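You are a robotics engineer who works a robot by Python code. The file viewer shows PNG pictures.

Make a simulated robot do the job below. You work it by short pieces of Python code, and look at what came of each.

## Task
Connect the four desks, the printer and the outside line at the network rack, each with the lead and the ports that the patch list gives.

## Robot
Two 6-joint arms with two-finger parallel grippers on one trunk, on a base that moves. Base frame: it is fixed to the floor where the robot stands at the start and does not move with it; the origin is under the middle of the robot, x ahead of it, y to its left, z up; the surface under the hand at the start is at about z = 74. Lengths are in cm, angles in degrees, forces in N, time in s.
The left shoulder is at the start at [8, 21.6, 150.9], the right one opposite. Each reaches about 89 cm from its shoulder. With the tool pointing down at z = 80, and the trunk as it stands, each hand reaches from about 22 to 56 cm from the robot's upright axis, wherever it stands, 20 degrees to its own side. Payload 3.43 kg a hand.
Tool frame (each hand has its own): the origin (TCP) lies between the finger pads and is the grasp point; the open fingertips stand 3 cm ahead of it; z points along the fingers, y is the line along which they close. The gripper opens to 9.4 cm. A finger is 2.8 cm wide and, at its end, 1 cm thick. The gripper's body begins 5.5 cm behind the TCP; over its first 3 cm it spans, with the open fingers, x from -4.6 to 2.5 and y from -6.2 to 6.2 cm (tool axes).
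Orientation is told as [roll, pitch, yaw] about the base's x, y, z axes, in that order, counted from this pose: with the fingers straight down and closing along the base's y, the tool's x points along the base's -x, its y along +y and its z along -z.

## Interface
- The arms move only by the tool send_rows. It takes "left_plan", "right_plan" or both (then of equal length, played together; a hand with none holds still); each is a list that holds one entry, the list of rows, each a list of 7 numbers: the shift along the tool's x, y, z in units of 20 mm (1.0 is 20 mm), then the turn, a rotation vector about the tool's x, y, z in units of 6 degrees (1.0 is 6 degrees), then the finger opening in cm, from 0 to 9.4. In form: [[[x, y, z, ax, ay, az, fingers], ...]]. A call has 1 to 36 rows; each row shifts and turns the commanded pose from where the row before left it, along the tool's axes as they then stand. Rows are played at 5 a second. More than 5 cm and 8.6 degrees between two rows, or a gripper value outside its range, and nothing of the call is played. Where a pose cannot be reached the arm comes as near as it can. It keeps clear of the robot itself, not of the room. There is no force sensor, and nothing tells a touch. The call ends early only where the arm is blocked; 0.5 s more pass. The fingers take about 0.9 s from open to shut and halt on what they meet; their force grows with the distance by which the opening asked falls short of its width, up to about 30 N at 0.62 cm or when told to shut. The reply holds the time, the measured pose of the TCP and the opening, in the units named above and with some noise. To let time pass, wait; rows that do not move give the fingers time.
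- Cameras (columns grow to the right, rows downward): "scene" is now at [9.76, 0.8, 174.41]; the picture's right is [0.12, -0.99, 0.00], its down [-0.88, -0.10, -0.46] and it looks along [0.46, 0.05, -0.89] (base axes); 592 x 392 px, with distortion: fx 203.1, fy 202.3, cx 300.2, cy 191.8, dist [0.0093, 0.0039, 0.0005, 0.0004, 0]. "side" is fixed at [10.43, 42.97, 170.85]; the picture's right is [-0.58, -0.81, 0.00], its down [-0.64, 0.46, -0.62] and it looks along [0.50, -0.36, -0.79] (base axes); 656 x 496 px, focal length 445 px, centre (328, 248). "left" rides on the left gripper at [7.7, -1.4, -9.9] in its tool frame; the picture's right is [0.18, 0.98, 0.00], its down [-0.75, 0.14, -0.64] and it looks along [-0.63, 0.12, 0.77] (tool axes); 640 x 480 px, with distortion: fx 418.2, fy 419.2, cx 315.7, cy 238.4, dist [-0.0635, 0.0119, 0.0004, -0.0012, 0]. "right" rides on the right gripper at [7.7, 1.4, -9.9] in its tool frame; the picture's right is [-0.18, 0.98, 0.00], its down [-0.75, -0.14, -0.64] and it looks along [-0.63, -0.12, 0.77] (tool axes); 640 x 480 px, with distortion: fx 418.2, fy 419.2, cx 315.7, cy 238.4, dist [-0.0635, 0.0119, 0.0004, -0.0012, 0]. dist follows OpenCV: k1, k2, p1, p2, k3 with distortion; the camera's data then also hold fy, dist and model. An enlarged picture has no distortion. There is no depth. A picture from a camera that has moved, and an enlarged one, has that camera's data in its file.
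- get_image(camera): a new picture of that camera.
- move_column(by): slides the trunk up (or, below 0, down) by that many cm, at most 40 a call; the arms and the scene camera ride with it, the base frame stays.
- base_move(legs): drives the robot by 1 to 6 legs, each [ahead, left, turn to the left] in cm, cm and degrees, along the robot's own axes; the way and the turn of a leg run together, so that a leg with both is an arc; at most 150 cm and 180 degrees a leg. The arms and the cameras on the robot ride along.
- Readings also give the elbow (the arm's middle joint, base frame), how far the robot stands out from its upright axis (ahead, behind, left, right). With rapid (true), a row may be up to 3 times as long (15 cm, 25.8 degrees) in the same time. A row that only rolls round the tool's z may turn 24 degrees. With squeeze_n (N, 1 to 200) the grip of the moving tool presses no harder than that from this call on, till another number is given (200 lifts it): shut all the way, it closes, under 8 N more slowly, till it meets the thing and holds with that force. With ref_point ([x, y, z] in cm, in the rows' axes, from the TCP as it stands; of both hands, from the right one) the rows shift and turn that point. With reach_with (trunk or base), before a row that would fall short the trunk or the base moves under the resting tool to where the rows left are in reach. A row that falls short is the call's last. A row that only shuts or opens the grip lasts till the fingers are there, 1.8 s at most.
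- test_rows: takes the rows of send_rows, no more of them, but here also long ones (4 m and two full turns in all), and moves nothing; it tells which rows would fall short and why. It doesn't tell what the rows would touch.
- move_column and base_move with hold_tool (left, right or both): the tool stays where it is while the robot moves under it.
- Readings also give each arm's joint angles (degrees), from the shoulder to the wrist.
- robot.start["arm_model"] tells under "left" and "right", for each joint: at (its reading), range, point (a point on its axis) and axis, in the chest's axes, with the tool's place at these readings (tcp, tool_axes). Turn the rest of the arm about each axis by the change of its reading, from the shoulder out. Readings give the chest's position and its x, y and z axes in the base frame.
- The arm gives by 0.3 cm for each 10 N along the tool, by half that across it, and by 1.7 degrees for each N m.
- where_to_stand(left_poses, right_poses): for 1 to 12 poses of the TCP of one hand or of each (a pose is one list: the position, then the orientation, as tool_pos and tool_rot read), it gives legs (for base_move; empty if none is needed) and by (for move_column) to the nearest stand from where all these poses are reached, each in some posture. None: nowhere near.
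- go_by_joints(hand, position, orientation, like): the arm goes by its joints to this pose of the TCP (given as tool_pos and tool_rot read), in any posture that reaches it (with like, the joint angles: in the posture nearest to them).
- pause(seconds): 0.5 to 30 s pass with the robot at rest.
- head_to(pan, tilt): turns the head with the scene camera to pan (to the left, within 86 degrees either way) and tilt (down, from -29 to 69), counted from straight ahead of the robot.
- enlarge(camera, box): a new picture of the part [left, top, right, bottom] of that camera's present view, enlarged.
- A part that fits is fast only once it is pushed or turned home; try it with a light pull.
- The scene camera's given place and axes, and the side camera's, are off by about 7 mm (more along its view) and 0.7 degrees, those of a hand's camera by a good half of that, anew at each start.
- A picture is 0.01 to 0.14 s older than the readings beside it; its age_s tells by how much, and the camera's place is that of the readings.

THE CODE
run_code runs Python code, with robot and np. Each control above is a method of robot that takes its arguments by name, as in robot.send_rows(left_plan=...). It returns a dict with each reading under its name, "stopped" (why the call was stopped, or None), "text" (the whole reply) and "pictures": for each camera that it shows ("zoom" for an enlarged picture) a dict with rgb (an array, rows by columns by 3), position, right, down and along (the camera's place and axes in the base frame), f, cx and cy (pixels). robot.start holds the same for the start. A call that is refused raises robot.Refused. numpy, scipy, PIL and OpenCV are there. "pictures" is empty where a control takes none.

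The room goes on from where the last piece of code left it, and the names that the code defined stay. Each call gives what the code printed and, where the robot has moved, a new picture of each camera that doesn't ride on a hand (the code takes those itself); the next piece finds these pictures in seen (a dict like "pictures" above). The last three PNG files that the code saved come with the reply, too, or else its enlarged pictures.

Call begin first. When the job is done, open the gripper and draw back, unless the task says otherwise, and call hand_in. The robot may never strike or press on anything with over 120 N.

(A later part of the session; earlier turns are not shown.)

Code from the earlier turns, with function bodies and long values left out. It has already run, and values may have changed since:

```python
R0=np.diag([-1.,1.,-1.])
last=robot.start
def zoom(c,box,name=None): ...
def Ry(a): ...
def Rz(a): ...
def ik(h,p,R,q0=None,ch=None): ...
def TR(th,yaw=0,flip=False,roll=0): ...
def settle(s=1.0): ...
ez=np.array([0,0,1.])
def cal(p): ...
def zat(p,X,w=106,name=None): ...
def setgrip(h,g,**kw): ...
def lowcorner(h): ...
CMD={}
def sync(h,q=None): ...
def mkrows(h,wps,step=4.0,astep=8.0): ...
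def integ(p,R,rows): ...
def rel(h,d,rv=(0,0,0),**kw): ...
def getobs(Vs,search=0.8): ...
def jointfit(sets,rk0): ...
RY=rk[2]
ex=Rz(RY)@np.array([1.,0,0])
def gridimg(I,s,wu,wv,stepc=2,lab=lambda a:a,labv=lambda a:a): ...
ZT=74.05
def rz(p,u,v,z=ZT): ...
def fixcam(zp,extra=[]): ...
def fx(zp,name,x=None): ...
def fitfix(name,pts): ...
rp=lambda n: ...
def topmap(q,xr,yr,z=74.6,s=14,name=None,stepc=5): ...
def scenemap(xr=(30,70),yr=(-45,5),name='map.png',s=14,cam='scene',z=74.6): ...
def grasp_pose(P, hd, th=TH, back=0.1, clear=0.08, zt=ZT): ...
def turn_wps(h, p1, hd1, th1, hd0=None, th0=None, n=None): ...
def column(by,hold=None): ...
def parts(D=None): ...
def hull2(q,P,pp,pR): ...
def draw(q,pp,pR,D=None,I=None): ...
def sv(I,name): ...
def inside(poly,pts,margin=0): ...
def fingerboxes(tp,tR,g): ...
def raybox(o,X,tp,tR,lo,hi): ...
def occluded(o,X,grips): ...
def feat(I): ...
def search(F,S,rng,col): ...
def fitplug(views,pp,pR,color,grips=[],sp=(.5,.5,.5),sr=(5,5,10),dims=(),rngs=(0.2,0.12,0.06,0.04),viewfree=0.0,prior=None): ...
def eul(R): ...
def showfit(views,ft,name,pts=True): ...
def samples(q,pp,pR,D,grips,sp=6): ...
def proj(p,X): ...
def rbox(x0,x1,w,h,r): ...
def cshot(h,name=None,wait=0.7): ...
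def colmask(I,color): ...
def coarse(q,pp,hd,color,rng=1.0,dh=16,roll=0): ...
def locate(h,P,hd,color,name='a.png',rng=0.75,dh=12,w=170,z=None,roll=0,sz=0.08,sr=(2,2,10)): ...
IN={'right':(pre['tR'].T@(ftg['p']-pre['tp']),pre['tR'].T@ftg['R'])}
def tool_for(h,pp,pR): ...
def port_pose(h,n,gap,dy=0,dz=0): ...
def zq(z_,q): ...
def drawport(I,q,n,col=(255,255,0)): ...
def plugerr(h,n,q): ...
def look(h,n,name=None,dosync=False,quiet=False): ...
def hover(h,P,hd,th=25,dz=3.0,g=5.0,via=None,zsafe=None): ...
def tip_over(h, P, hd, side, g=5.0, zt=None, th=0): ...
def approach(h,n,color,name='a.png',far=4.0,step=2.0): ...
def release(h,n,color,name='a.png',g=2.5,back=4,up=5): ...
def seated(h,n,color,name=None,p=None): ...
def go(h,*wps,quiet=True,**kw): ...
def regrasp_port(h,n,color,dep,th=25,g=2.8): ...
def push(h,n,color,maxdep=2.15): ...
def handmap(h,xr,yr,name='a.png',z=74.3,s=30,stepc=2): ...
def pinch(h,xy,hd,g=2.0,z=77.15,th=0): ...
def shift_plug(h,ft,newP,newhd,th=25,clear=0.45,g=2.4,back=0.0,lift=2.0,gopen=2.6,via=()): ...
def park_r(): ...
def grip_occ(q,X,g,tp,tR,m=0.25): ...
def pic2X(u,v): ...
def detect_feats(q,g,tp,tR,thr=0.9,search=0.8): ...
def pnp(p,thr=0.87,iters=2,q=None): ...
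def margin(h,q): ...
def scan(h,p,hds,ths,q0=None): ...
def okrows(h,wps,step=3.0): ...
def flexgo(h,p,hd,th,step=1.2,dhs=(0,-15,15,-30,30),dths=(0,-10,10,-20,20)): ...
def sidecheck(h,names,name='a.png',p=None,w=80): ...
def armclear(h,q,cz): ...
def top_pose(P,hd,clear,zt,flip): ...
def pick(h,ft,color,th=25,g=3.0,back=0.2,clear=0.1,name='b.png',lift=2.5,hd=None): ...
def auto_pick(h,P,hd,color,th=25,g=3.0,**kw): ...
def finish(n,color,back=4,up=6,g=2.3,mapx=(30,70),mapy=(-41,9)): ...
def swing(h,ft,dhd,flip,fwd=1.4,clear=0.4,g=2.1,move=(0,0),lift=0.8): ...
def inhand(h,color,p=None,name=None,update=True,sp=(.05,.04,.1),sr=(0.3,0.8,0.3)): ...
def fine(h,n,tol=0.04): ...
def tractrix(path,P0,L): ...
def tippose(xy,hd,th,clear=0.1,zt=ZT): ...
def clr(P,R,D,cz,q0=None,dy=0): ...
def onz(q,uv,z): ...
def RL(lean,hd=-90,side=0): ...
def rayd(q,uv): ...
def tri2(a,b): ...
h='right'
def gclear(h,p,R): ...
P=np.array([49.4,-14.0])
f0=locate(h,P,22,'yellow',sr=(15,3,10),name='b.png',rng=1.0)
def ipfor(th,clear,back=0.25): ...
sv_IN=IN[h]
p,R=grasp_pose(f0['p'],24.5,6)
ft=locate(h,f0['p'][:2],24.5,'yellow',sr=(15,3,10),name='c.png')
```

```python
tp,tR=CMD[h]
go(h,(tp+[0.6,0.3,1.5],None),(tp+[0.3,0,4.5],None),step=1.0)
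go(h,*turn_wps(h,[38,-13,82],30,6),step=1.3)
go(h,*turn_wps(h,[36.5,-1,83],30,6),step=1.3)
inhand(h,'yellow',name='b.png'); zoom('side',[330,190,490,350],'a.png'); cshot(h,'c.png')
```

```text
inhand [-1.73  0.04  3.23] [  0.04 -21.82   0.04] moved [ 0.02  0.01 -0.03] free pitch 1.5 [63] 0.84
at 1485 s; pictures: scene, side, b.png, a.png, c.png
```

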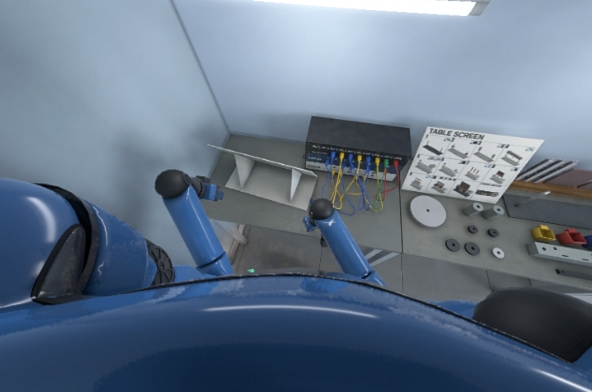

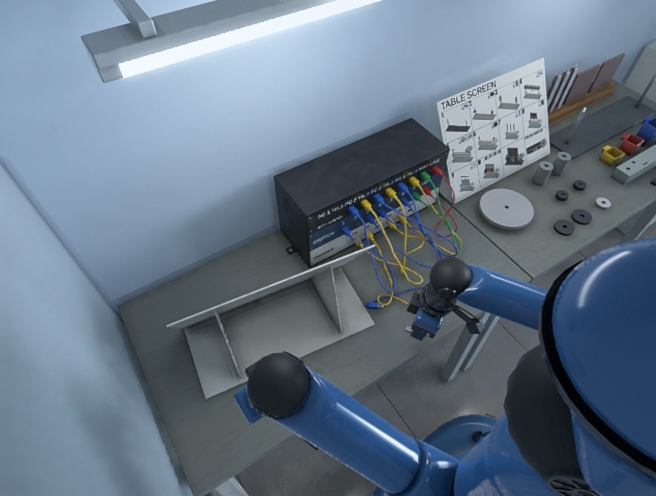

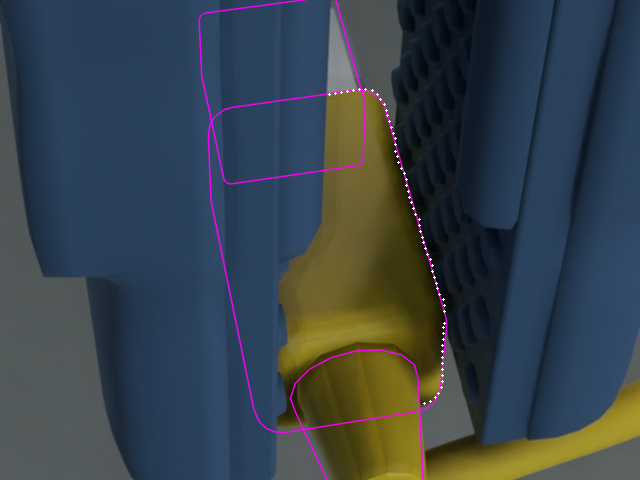

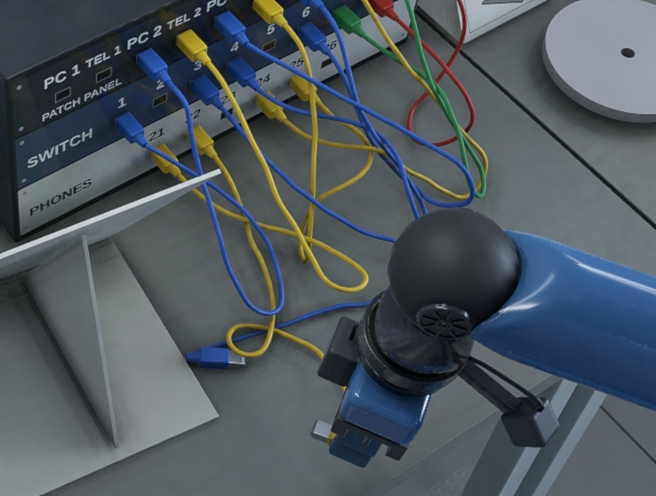

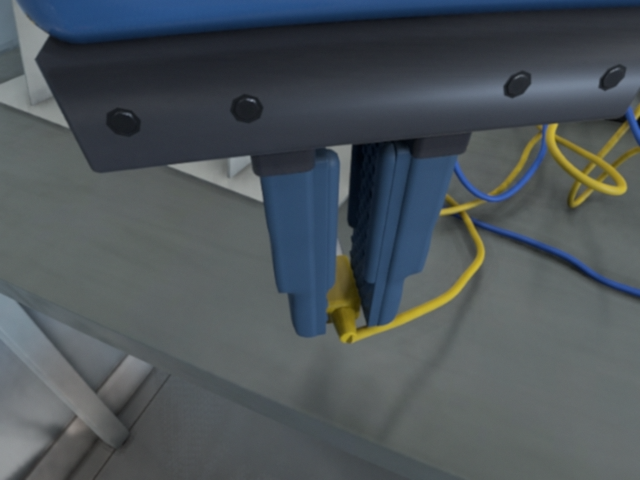

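```python
go(h,*turn_wps(h,[40,-6,92],0,6),step=1.5)
for P,th in [([40,10,90],42),([40,12,90],40),([41,12,91],35)]:
    w=turn_wps('left',[39,26,97],-50,25)+[(np.array(P,float),TR(th,-90))]
    if okrows('left',w): go('left',*w,g=9.4); print(P,th); break
pl=cshot('left','a.png'); X=CMD[h][0]+CMD[h][1]@IN[h][0]
zl=zat(pl,X-[0.8,0,0],106,'b.png'); zoom('side',[330,190,490,350],'c.png')
```

```text
[40, 10, 90] 42
at 1491 s; pictures: scene, side, a.png, b.png, c.png
```

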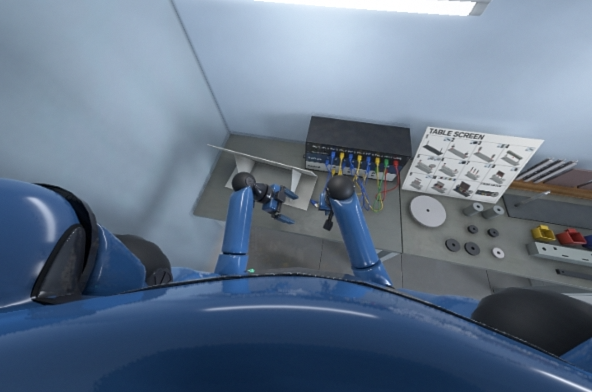

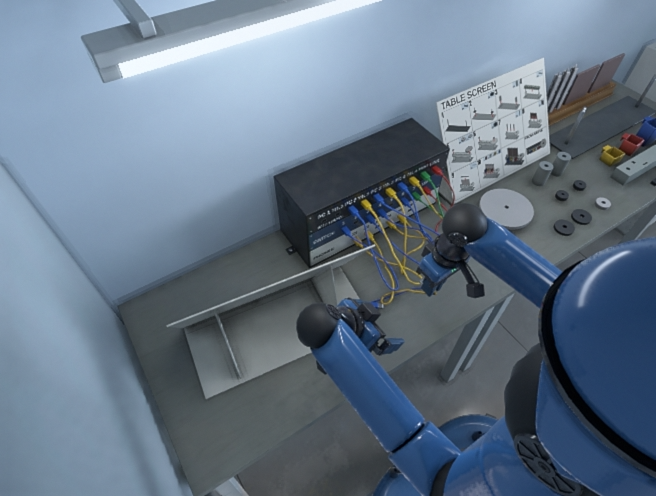

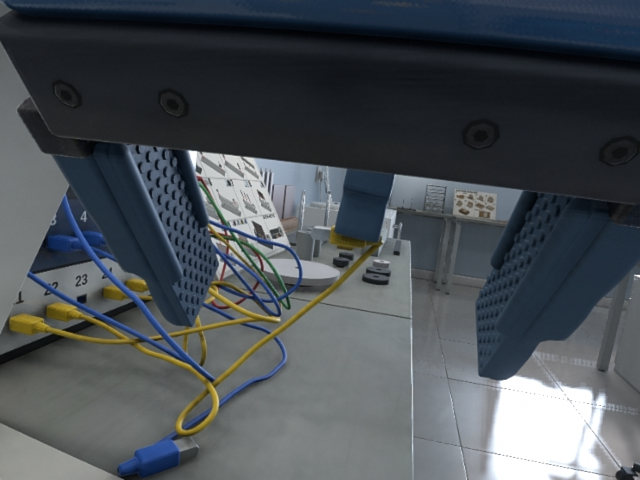

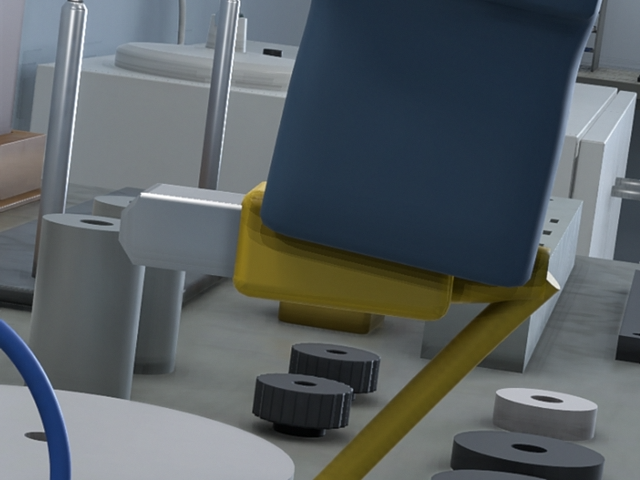

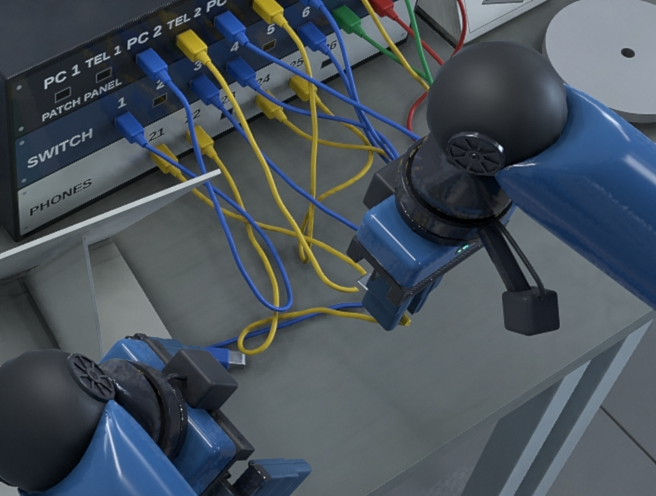

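```python
def inhand2(h,color,pitch,name=None,update=True,sp=(.08,.04,.08)):
    p=cshot(h); ip=IN[h][0].copy(); ip[1]=0.03; iR=TR(25,0).T@Rz(0.2)@Ry(pitch)
    pp=p['tp']+p['tR']@ip; pR=p['tR']@iR
    q=cal(zat(p,pp-pR[:,0]*1.0,130)); G=[(p['tp'],p['tR'],1.35)]
    ft=fitplug([q],pp,pR,color,grips=G,sp=sp,sr=(0.3,0.15,0.3),rngs=(0.2,0.1,0.05))
    ip,iR=p['tR'].T@(ft['p']-p['tp']),p['tR'].T@ft['R']
    print('inhand2',ip,eul(TR(25,0)@iR),ft['n'],round(ft['inl'],2))
    if update: IN[h]=(ip,iR)
    if name: showfit([q],ft,name)
go('left',([39,24,96],TR(30,-60)),*[([38,36,98],TR(20,0))],g=3)
IN[h]=(np.array([-1.72,0.03,3.17]),IN[h][1]); inhand2(h,'yellow',-19.7,'b.png')
wps=[([44,-5,96],TR(12,RY)),([50,-7,98],TR(12,RY))]+[port_pose(h,'TEL1',*a) for a in ((8,-5,3),(3,-2.5,2.3),(1.6,-0.5,1.0))]
for p,R in wps: print(np.round(p,1),min(gclear(h,p,R).items(),key=lambda t:t[1]))
go(h,*wps,step=1.6)
inhand2(h,'yellow',-19.7); look(h,'TEL1',name='c.png',dosync=True); cshot(h,'a.png')
```

```text
inhand2 [-1.69  0.05  3.2 ] [ -0.02 -19.71  -0.09] [63] 0.92
[44 -5 96] ('body', 5.1)
[50 -7 98] ('rail', 4.3)
[57.2 -6.2 96.5] ('rail', 4.0)
[62.3 -4.  95.8] ('cam', 4.8)
[63.8 -2.1 94.5] ('cam', 3.2)
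inhand2 [-1.7   0.03  3.21] [  0.08 -19.7    0.07] [17] 1.0
tip [-1.54 -0.37  0.88] [-0.18  0.06  0.15] true-cmd [ 0.06  0.16 -0.11] n (1, 12) 0.09
at 1502 s; pictures: scene, side, b.png, c.png, a.png
```

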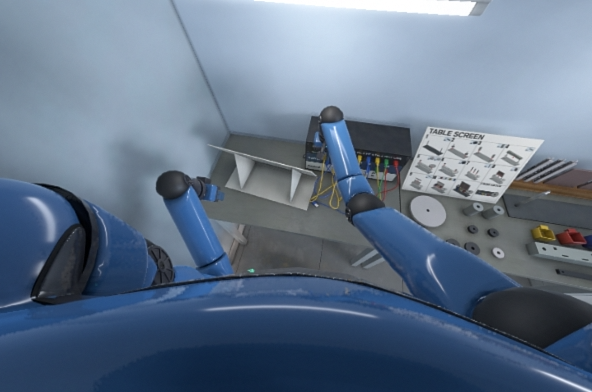

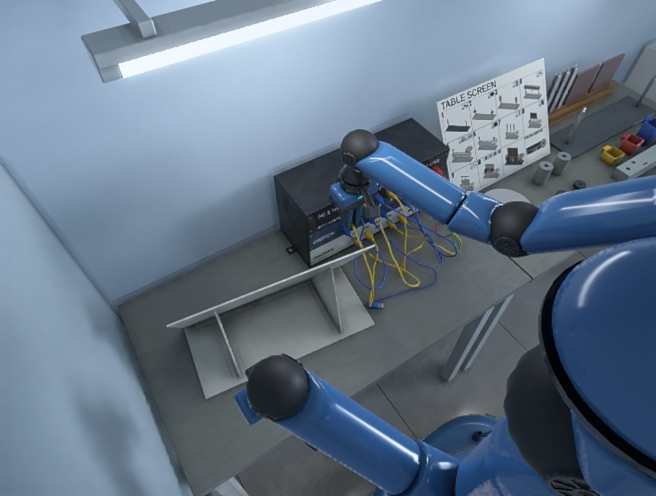

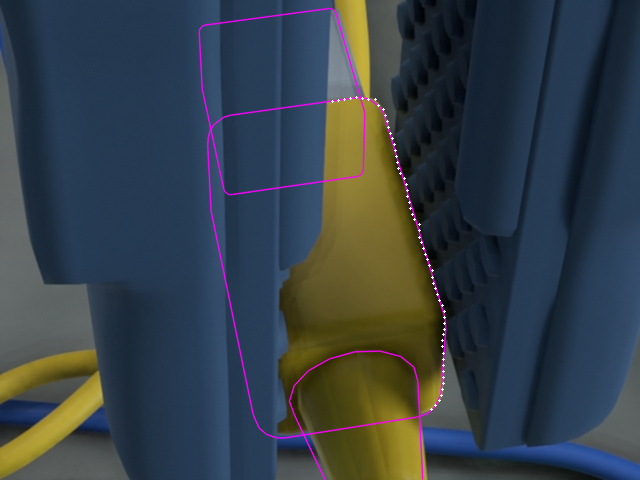

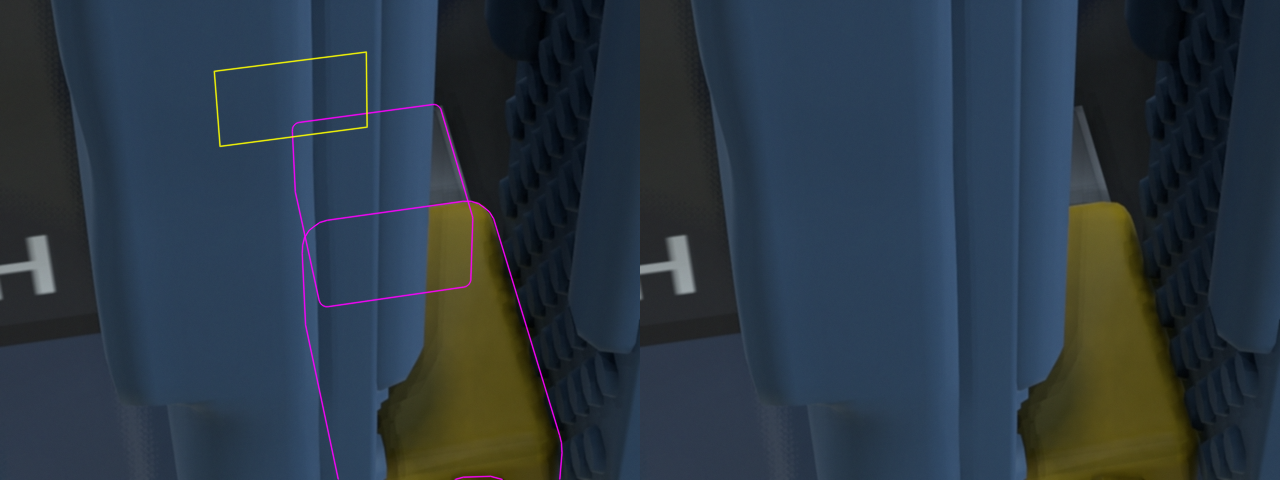

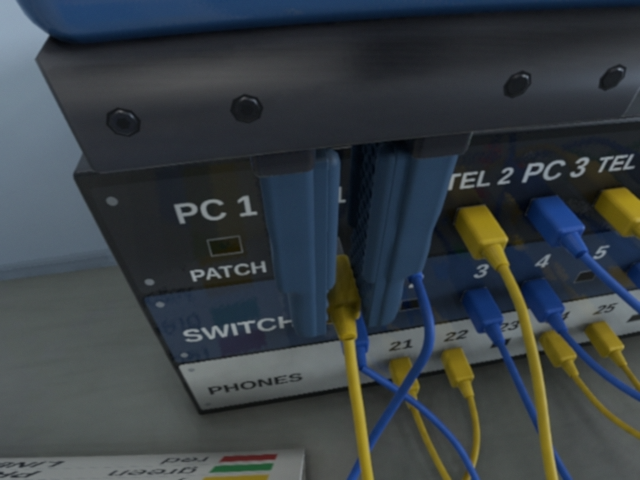

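```python
go(h,port_pose(h,'TEL1',1.0),port_pose(h,'TEL1',0.6),step=0.8); look(h,'TEL1',dosync='p')
go(h,port_pose(h,'TEL1',0.3),test=False); e=fine(h,'TEL1'); look(h,'TEL1','c.png')
```

```text
tip [-0.59 -0.06  0.  ] [-0.17  0.09  0.23] true-cmd [ 0.01 -0.07  0.01] n (3, 12) 0.06
fine [-0.29  0.02 -0.03]
tip [-0.3   0.01 -0.04] [-0.18  0.09  0.22] true-cmd [ 0.01  0.01 -0.03] n (3, 12) 0.09
at 1506 s; pictures: scene, side, c.png
```

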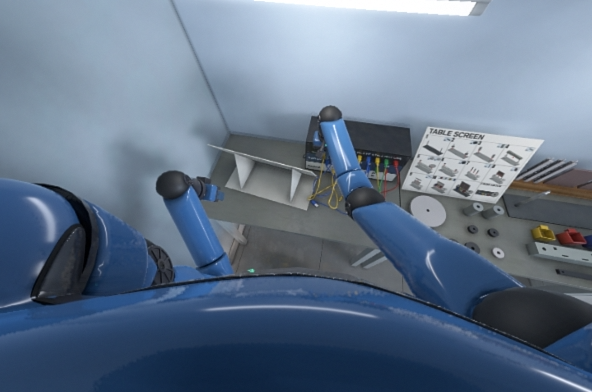

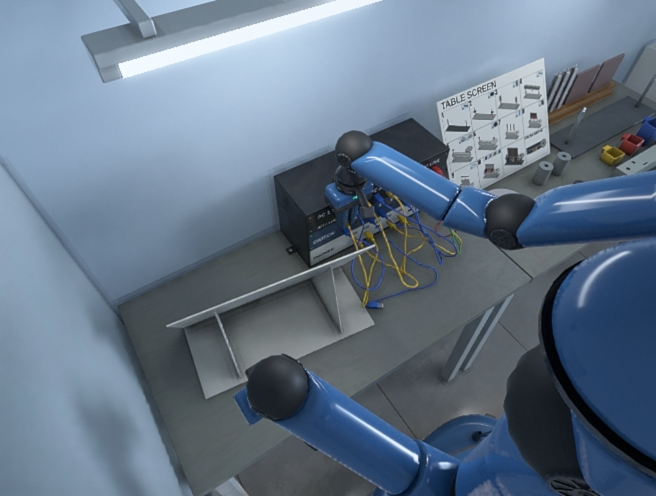

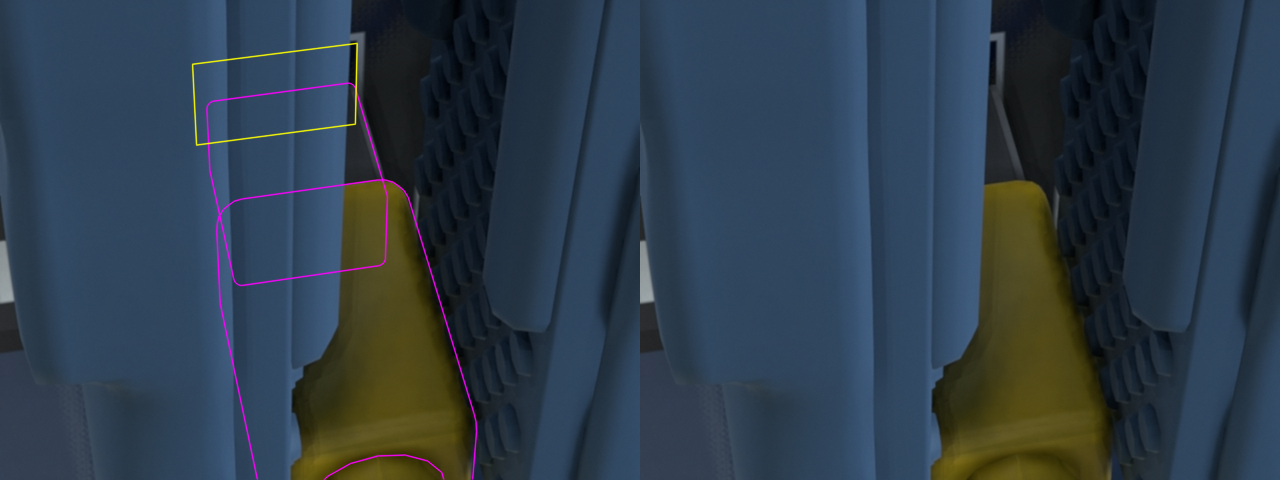

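```python
ok=push(h,'TEL1','yellow'); print(ok); cshot(h,'a.png'); zoom('side',[310,160,410,260],'b.png')
```

```text
tip [ 0.39 -0.01  0.03] [-0.1   0.11  0.27] true-cmd [-0.16 -0.01  0.03] n (3, 15) 0.07
 cmd 1.2 tip [ 0.71 -0.01  0.03]
 cmd 1.5 tip [1.13 0.01 0.03]
 cmd 1.75 tip [1.13 0.01 0.02]
 pull test tip [1.12 0.01 0.03] deflection 0.22
inhand [-1.71  0.03  3.19] [  0.05 -19.79   0.13] moved [ 0.   -0.    0.02] free pitch -1.6 [16] 1.0
True
at 1516 s; pictures: scene, side, a.png, b.png
```

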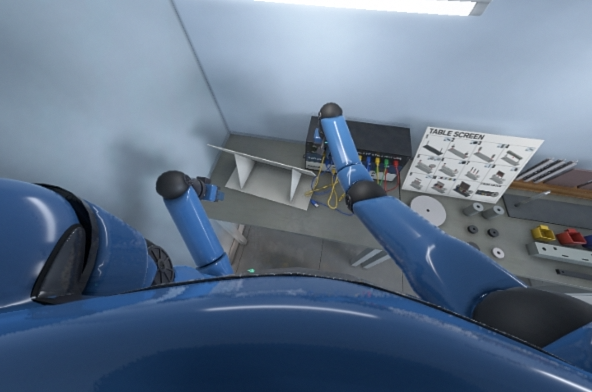

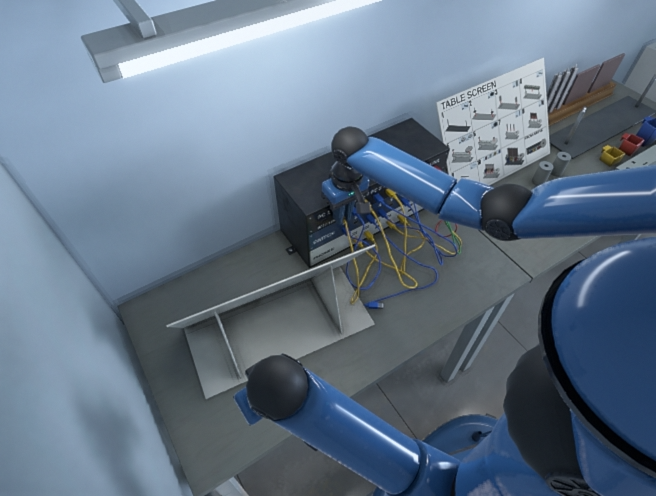

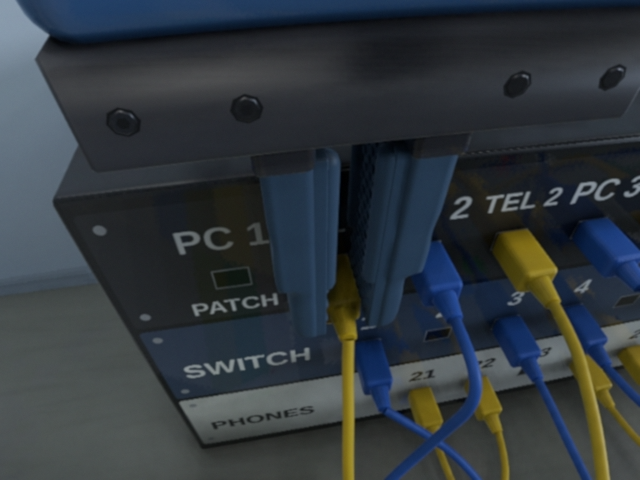

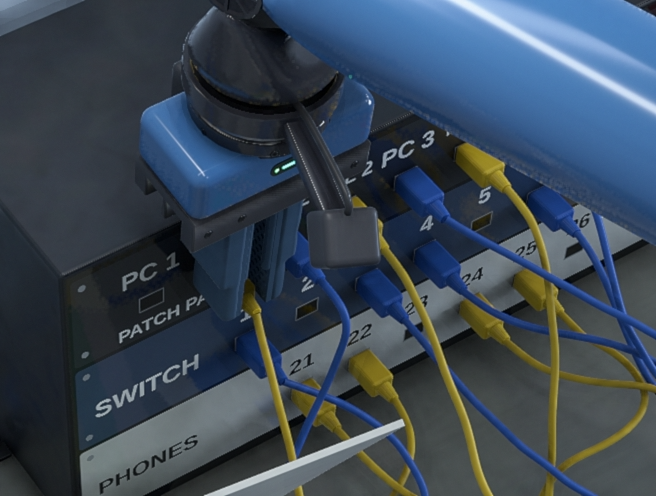

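```python
setgrip(h,2.3); tp,tR=CMD[h]
go(h,(tp-ex*0.4+ez*1.2,tR),(tp-ex*3+ez*4.5,TR(14,RY)),step=1.0); setgrip(h,6); seated(h,'TEL1','yellow','a.png')
go(h,([60,-9,99],TR(16,RY)),([48,-20,99],TR(18,RY)),([42,-44,97],TR(15,0)),step=3); settle(0.5); sync(h)
scenemap((30,70),(-35,15),name='b.png',s=16); zoom('side',[330,190,490,330],'c.png')
```

```text
seated TEL1 [0.01 0.   0.04] [ 2.17 -1.95  0.47] [107]
at 1525 s; pictures: scene, side, a.png, b.png, c.png
```

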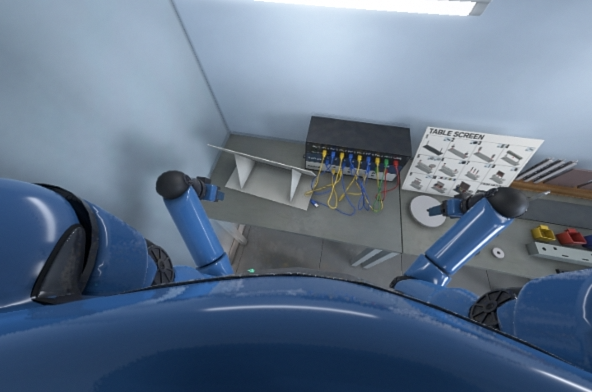

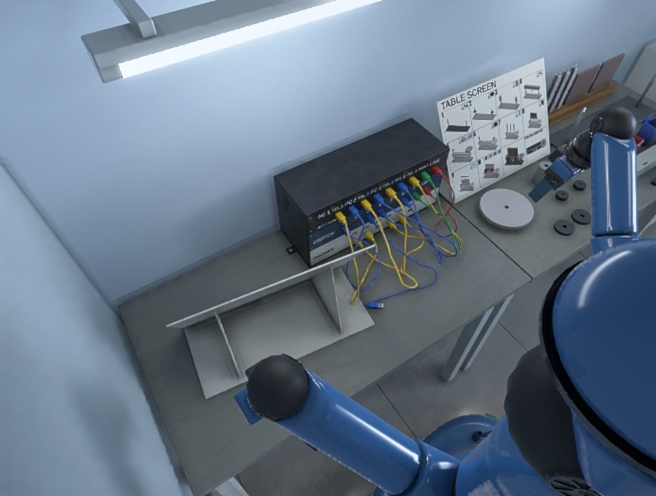

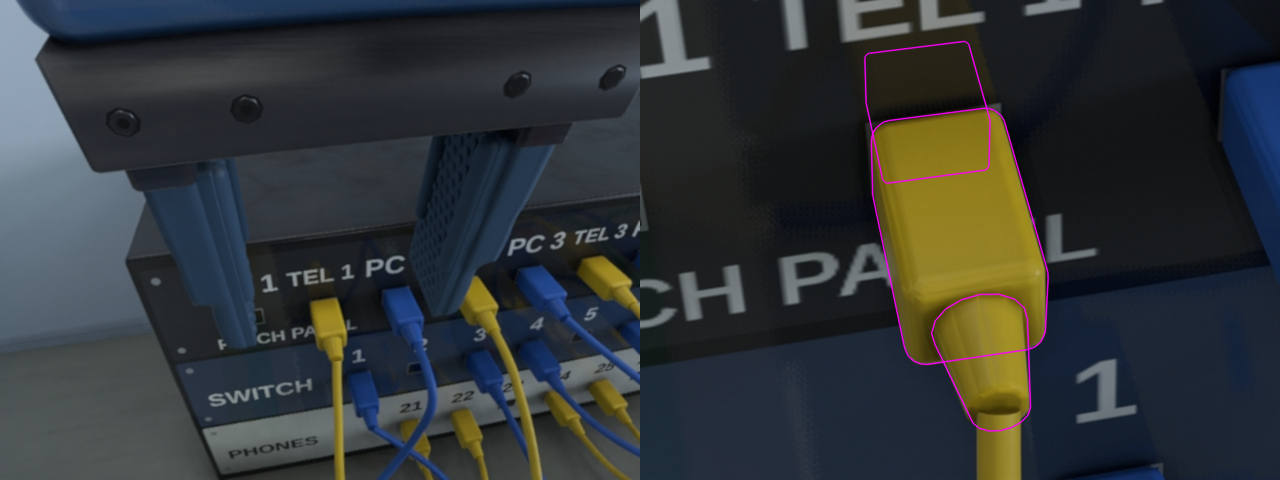

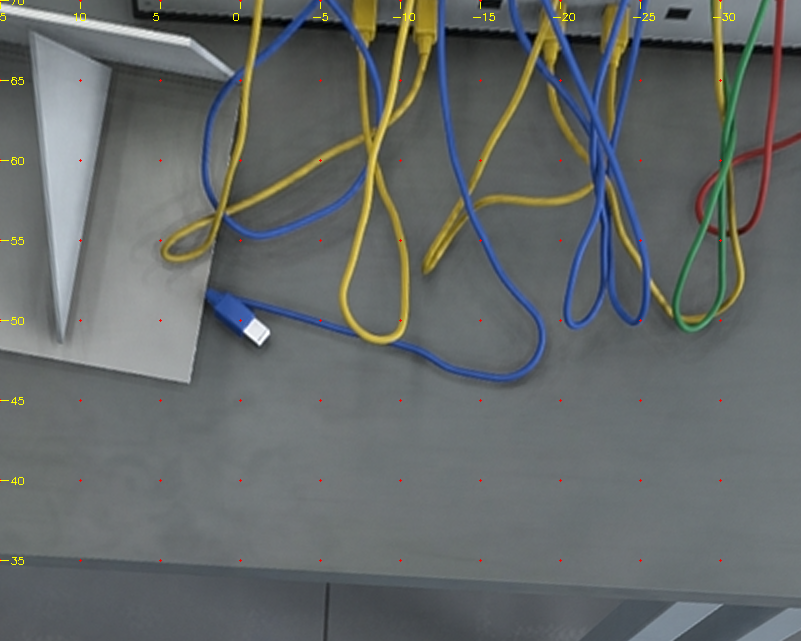

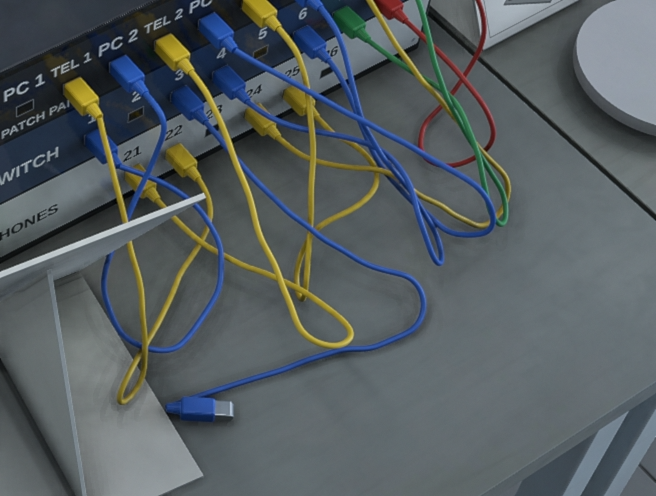

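```python
p,R=tippose((50.3,-4.0),74,14,clear=0.08)
for dz,off in ((12,[-5,-3,0]),(5,[-1,0,0]),(2.5,[0,0,0]),(0,[0,0,0])): print(dz,gclear(h,p+off+ez*dz,R))
go(h,*turn_wps(h,p+[-6,-4,13],74,14),g=3.0)
go(h,(p+[-1.5,0,6],R),(p+[0,0,3],R),step=1.5)
handmap(h,(44,56),(-8,4),name='a.png',s=44,stepc=1); cshot(h,'b.png')
```

```text
12 {'rail': 10.3, 'body': 8.5, 'cam': 20.4, 'strut': 16.5, 'fing': 11.5, 'wrist': 9.5}
5 {'rail': 6.8, 'body': 5.0, 'cam': 17.1, 'strut': 13.2, 'fing': 8.5, 'wrist': 5.9}
2.5 {'rail': 6.7, 'body': 5.0, 'cam': 17.1, 'strut': 13.2, 'fing': 8.6, 'wrist': 5.8}
0 {'rail': 7.1, 'body': 5.5, 'cam': 17.6, 'strut': 13.6, 'fing': 9.2, 'wrist': 6.0}
at 1531 s; pictures: scene, side, a.png, b.png
```

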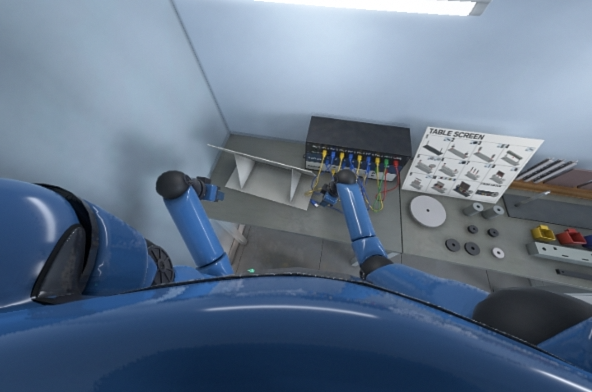

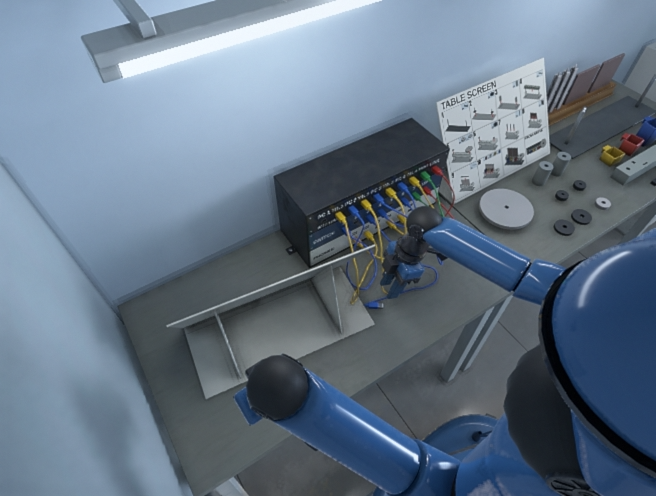

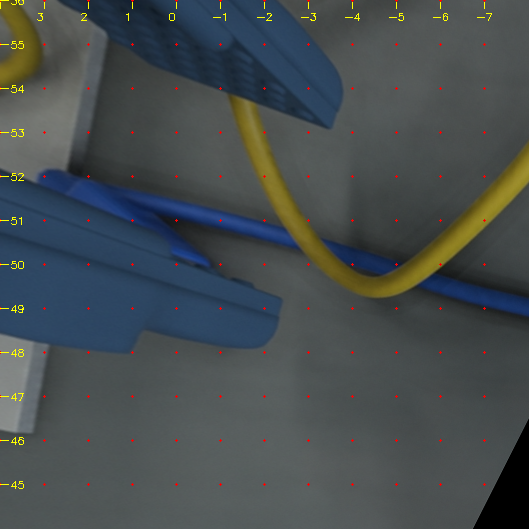

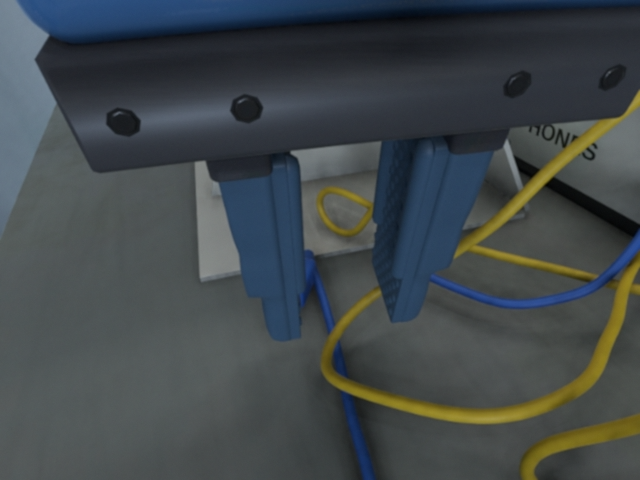

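```python
go(h,(p+[-1,0,8],R),step=1.5); setgrip(h,0)
go(h,(p+[-7,1.5,7],R),(p+[-6.5,1.5,1.5],R),(p+[-1,0.8,1.5],R),(p+[-0.15,-0.1,1.2],R),step=1.2)
setgrip(h,1.5); cshot(h,'b.png'); zoom('side',[340,260,440,340],'c.png')
```

```text
at 1539 s; pictures: scene, side, b.png, c.png
```

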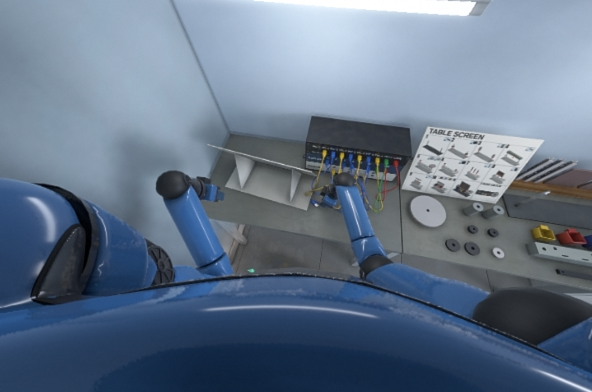

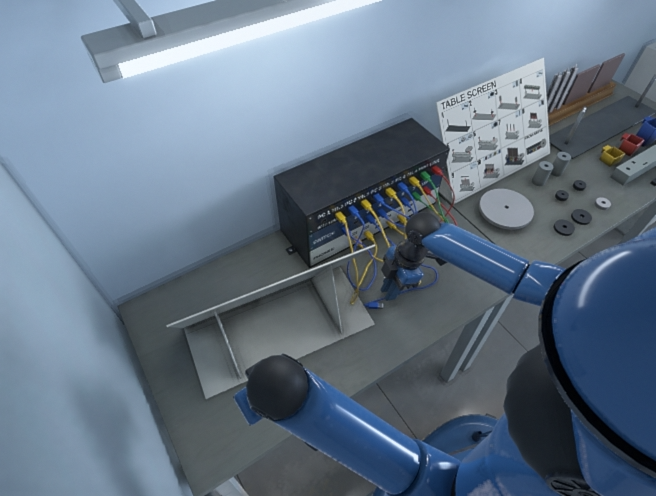

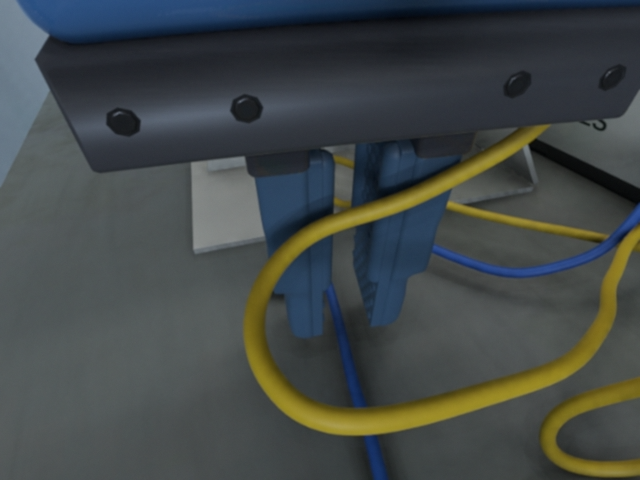

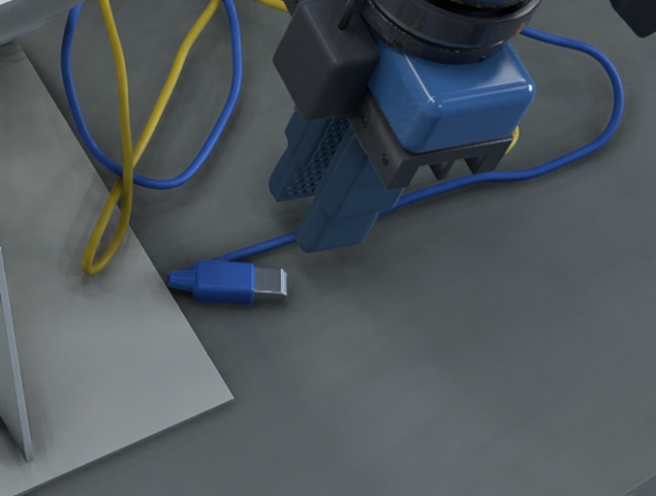

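```python
go(h,(p+[-0.15,-0.1,0],R),step=0.6); print('w',setgrip(h,0))
def tp_(xy,hd,z): 
    a,b=tippose(xy,hd,12,clear=z); return a,b
go(h,tp_((49,-6),70,0.4),tp_((45,-8),55,0.4),tp_((40,-11.5),50,0.4),tp_((37,-17),62,0.4),step=0.8)
print(last['left_grip_width'],last['right_grip_width'])
cshot(h,'b.png'); zoom('side',[360,260,480,360],'c.png')
```

```text
w 0.27
2.95 0.27
at 1547 s; pictures: scene, side, b.png, c.png
```

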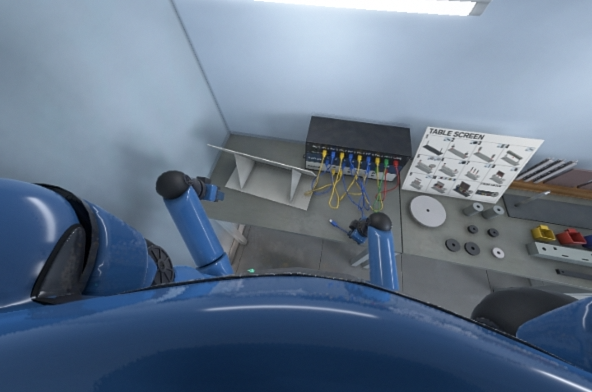

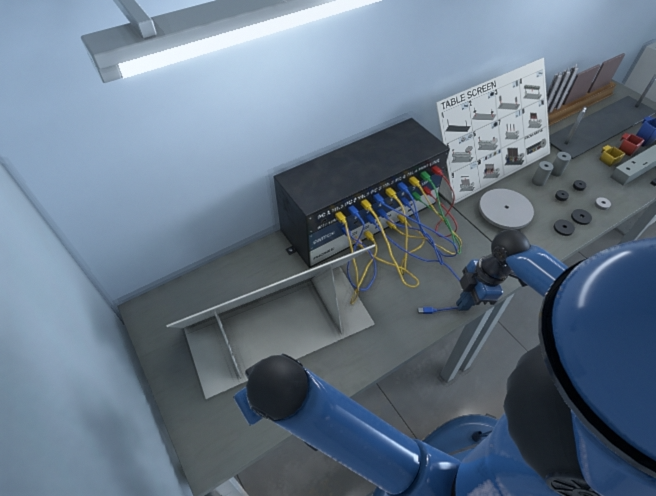

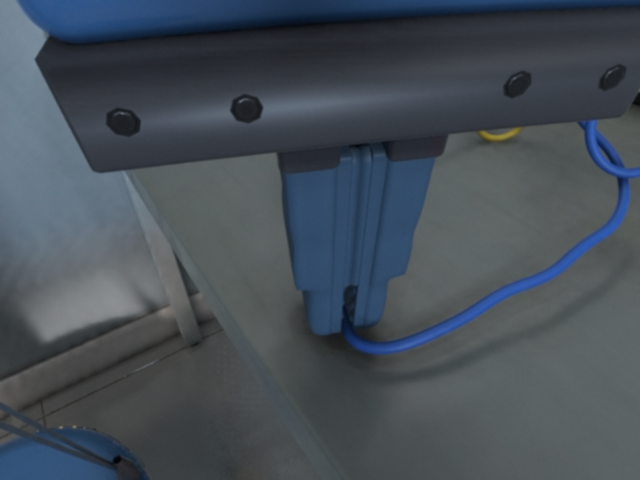

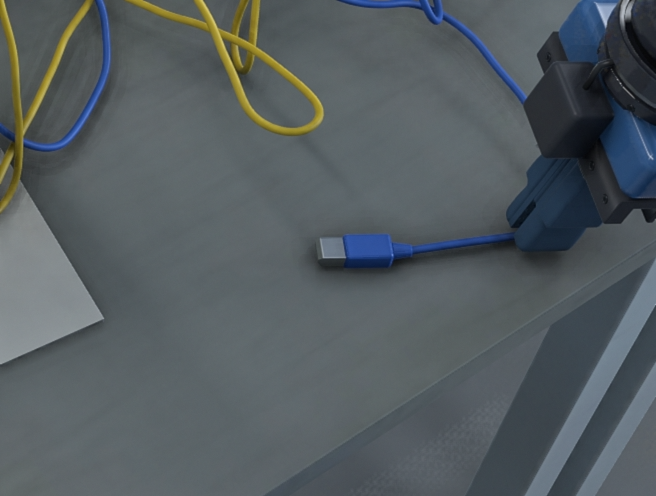

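```python
go(h,tp_((37,-17),62,0.12),step=0.5); setgrip(h,2.5)
tp,tR=CMD[h]; go(h,(tp+[0,0,6],None),step=1.5); setgrip(h,5)
sq=fx(robot.get_image(camera='side')['pictures']['side'],'side'); zoom('side',[400,280,500,350],'a.png'); cshot(h,'b.png')
scenemap((32,55),(-25,5),name='c.png',s=24)
```

```text
at 1551 s; pictures: scene, side, a.png, b.png, c.png
```

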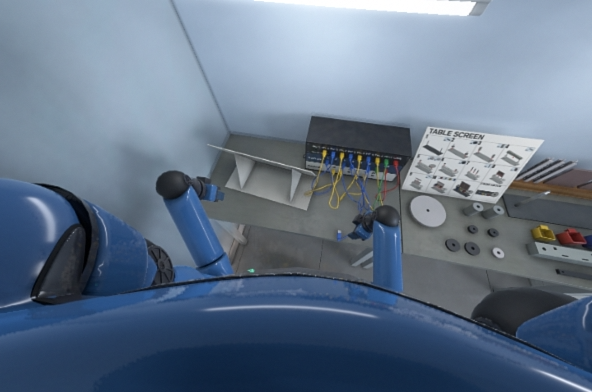

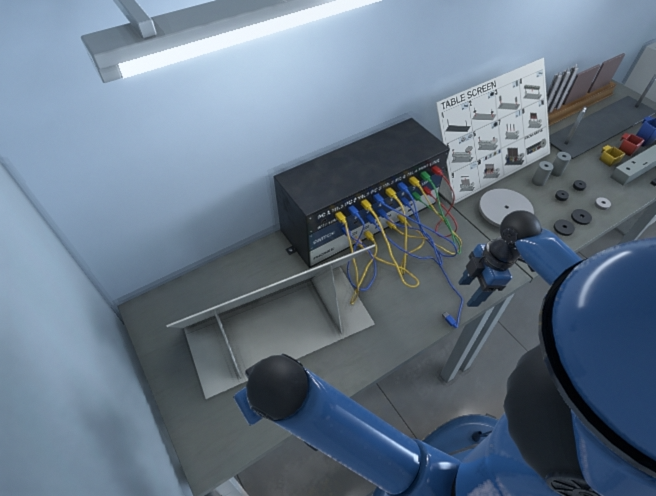

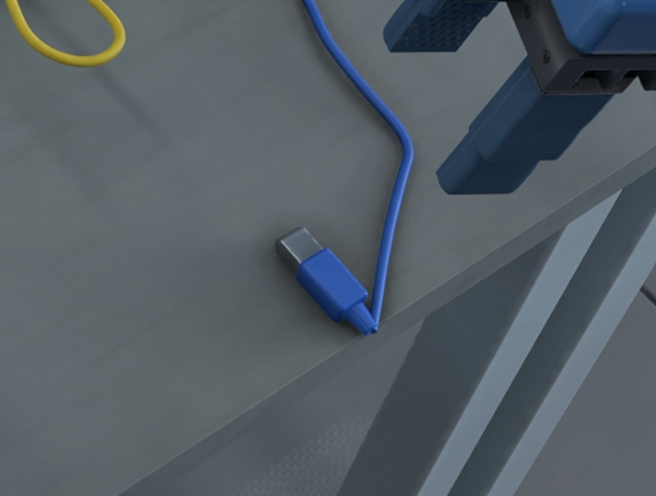

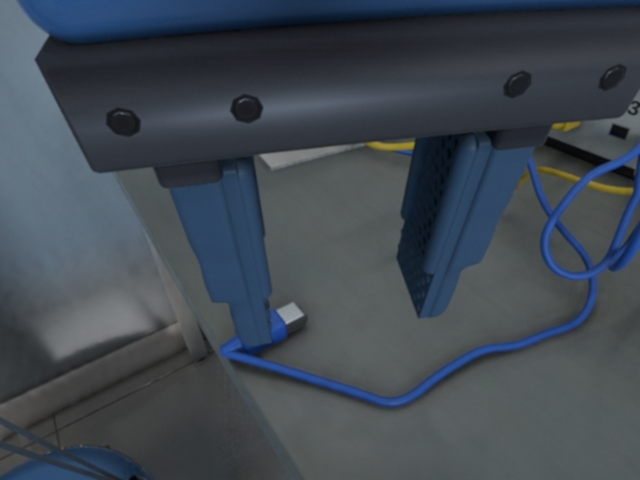

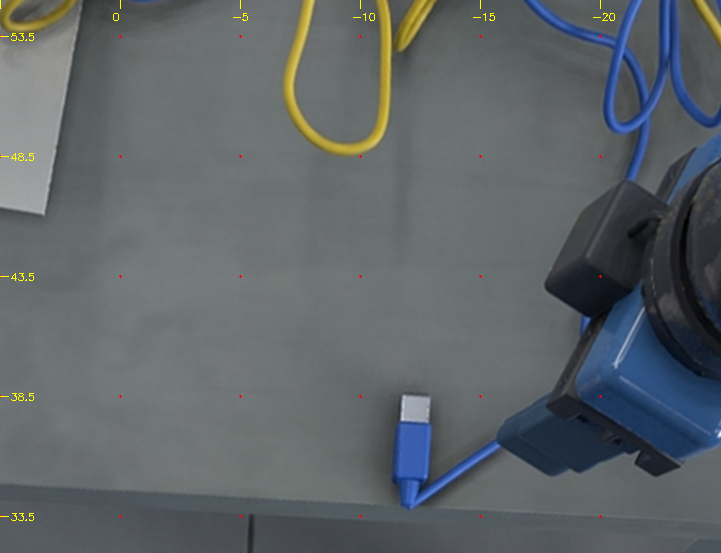

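```python
P=np.array([37.3,-12.3]); p,R=grasp_pose(P,-3,6)
go(h,*turn_wps(h,p+[0,0,6],-3,6),(p+[0,0,4],R),g=4,step=2)
ft=locate(h,P,-3,'blue',sr=(15,3,10),name='c.png'); e=eul(ft['R'])
if ft['inl']>0.88 and abs(e[0])<15: pick(h,ft,'blue',th=6,g=2.0,back=0.2,clear=0.42,lift=2.0)
cshot(h,'a.png')
```

```text
plug [ 37.15 -11.97  74.7 ] [ 1.01  0.8  -4.18] [97] 1.0
pre-grasp [-1.54  0.03  2.71] [-1.47 -2.6  -2.  ] ahead of corner 0.11 below -0.31 [88] 0.88
width 1.26 1.26
inhand [-1.55  0.06  2.58] [ -0.03 -30.09  -0.11] moved [0.   0.03 0.13] free pitch -9.8 [67] 0.81
at 1560 s; pictures: scene, side, c.png, b.png, a.png
```

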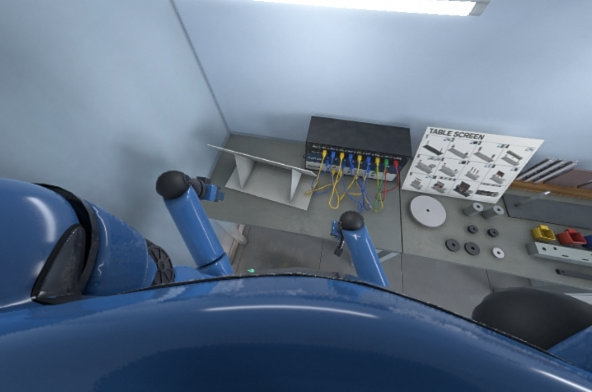

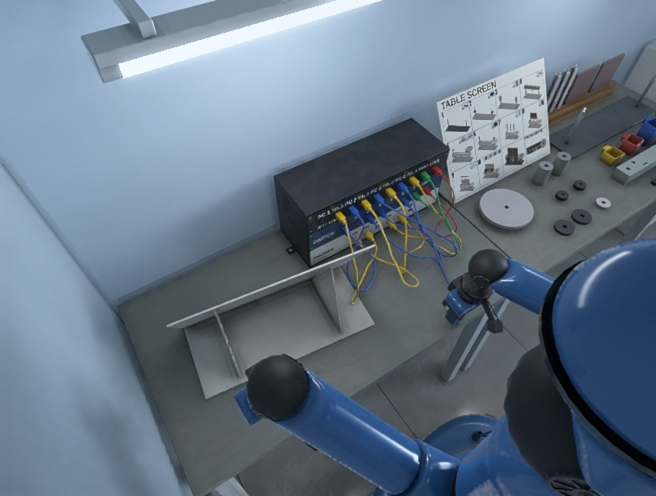

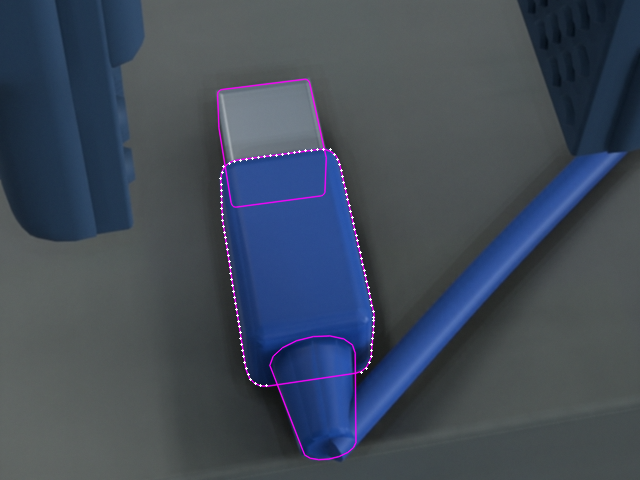

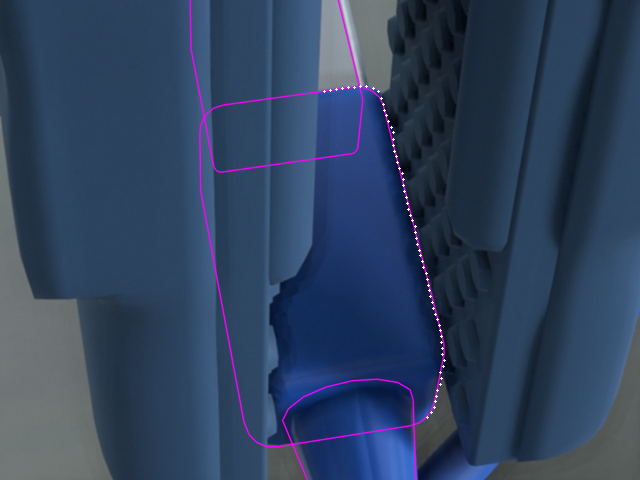

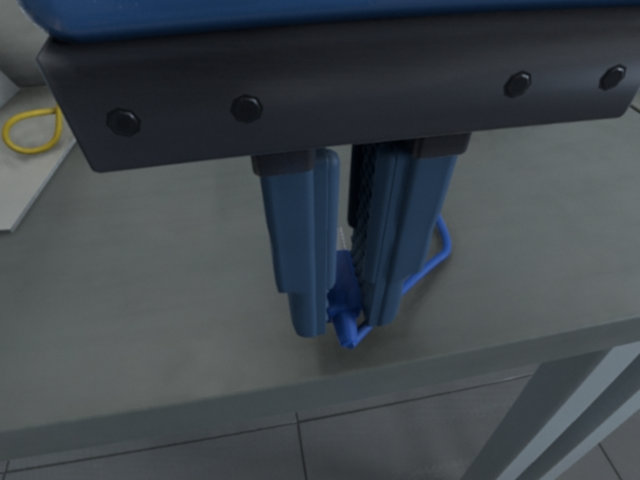

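```python
tp,tR=CMD[h]
go(h,*turn_wps(h,[39,-8,83],50,0),step=1.5)
pp,pR=tool_for(h,np.array([40.5,8,ZT+0.6+0.12]),Rz(98))
print(pp,eul(pR@R0.T),gclear(h,pp+ez*4,pR),[round((pp+pR@np.array([x,0,3]))[2]-ZT,2) for x in(-1.4,1.4)])
go(h,*turn_wps(h,pp+ez*3.5,98,-4),step=1.5); go(h,(pp+ez*1,pR),step=1); go(h,(pp,pR),step=0.5)
setgrip(h,2.6); go(h,(pp+ez*4,TR(6,98)),step=1.2); setgrip(h,4.5)
cshot(h,'a.png'); ft=locate(h,np.array([40.5,8]),98,'blue',sr=(15,3,10),name='c.png',rng=1.2,dh=20)
```

```text
[40.74  6.71 77.48] [ 0.09  5.09 98.1 ] {'rail': 8.8, 'body': 8.5, 'cam': 10.3, 'strut': 9.6, 'fing': 13.3, 'wrist': 5.7} [np.float64(0.32), np.float64(0.57)]
plug [40.54  8.   74.75] [ 1.57  0.12 96.44] [99] 0.99
at 1570 s; pictures: scene, side, a.png, c.png
```

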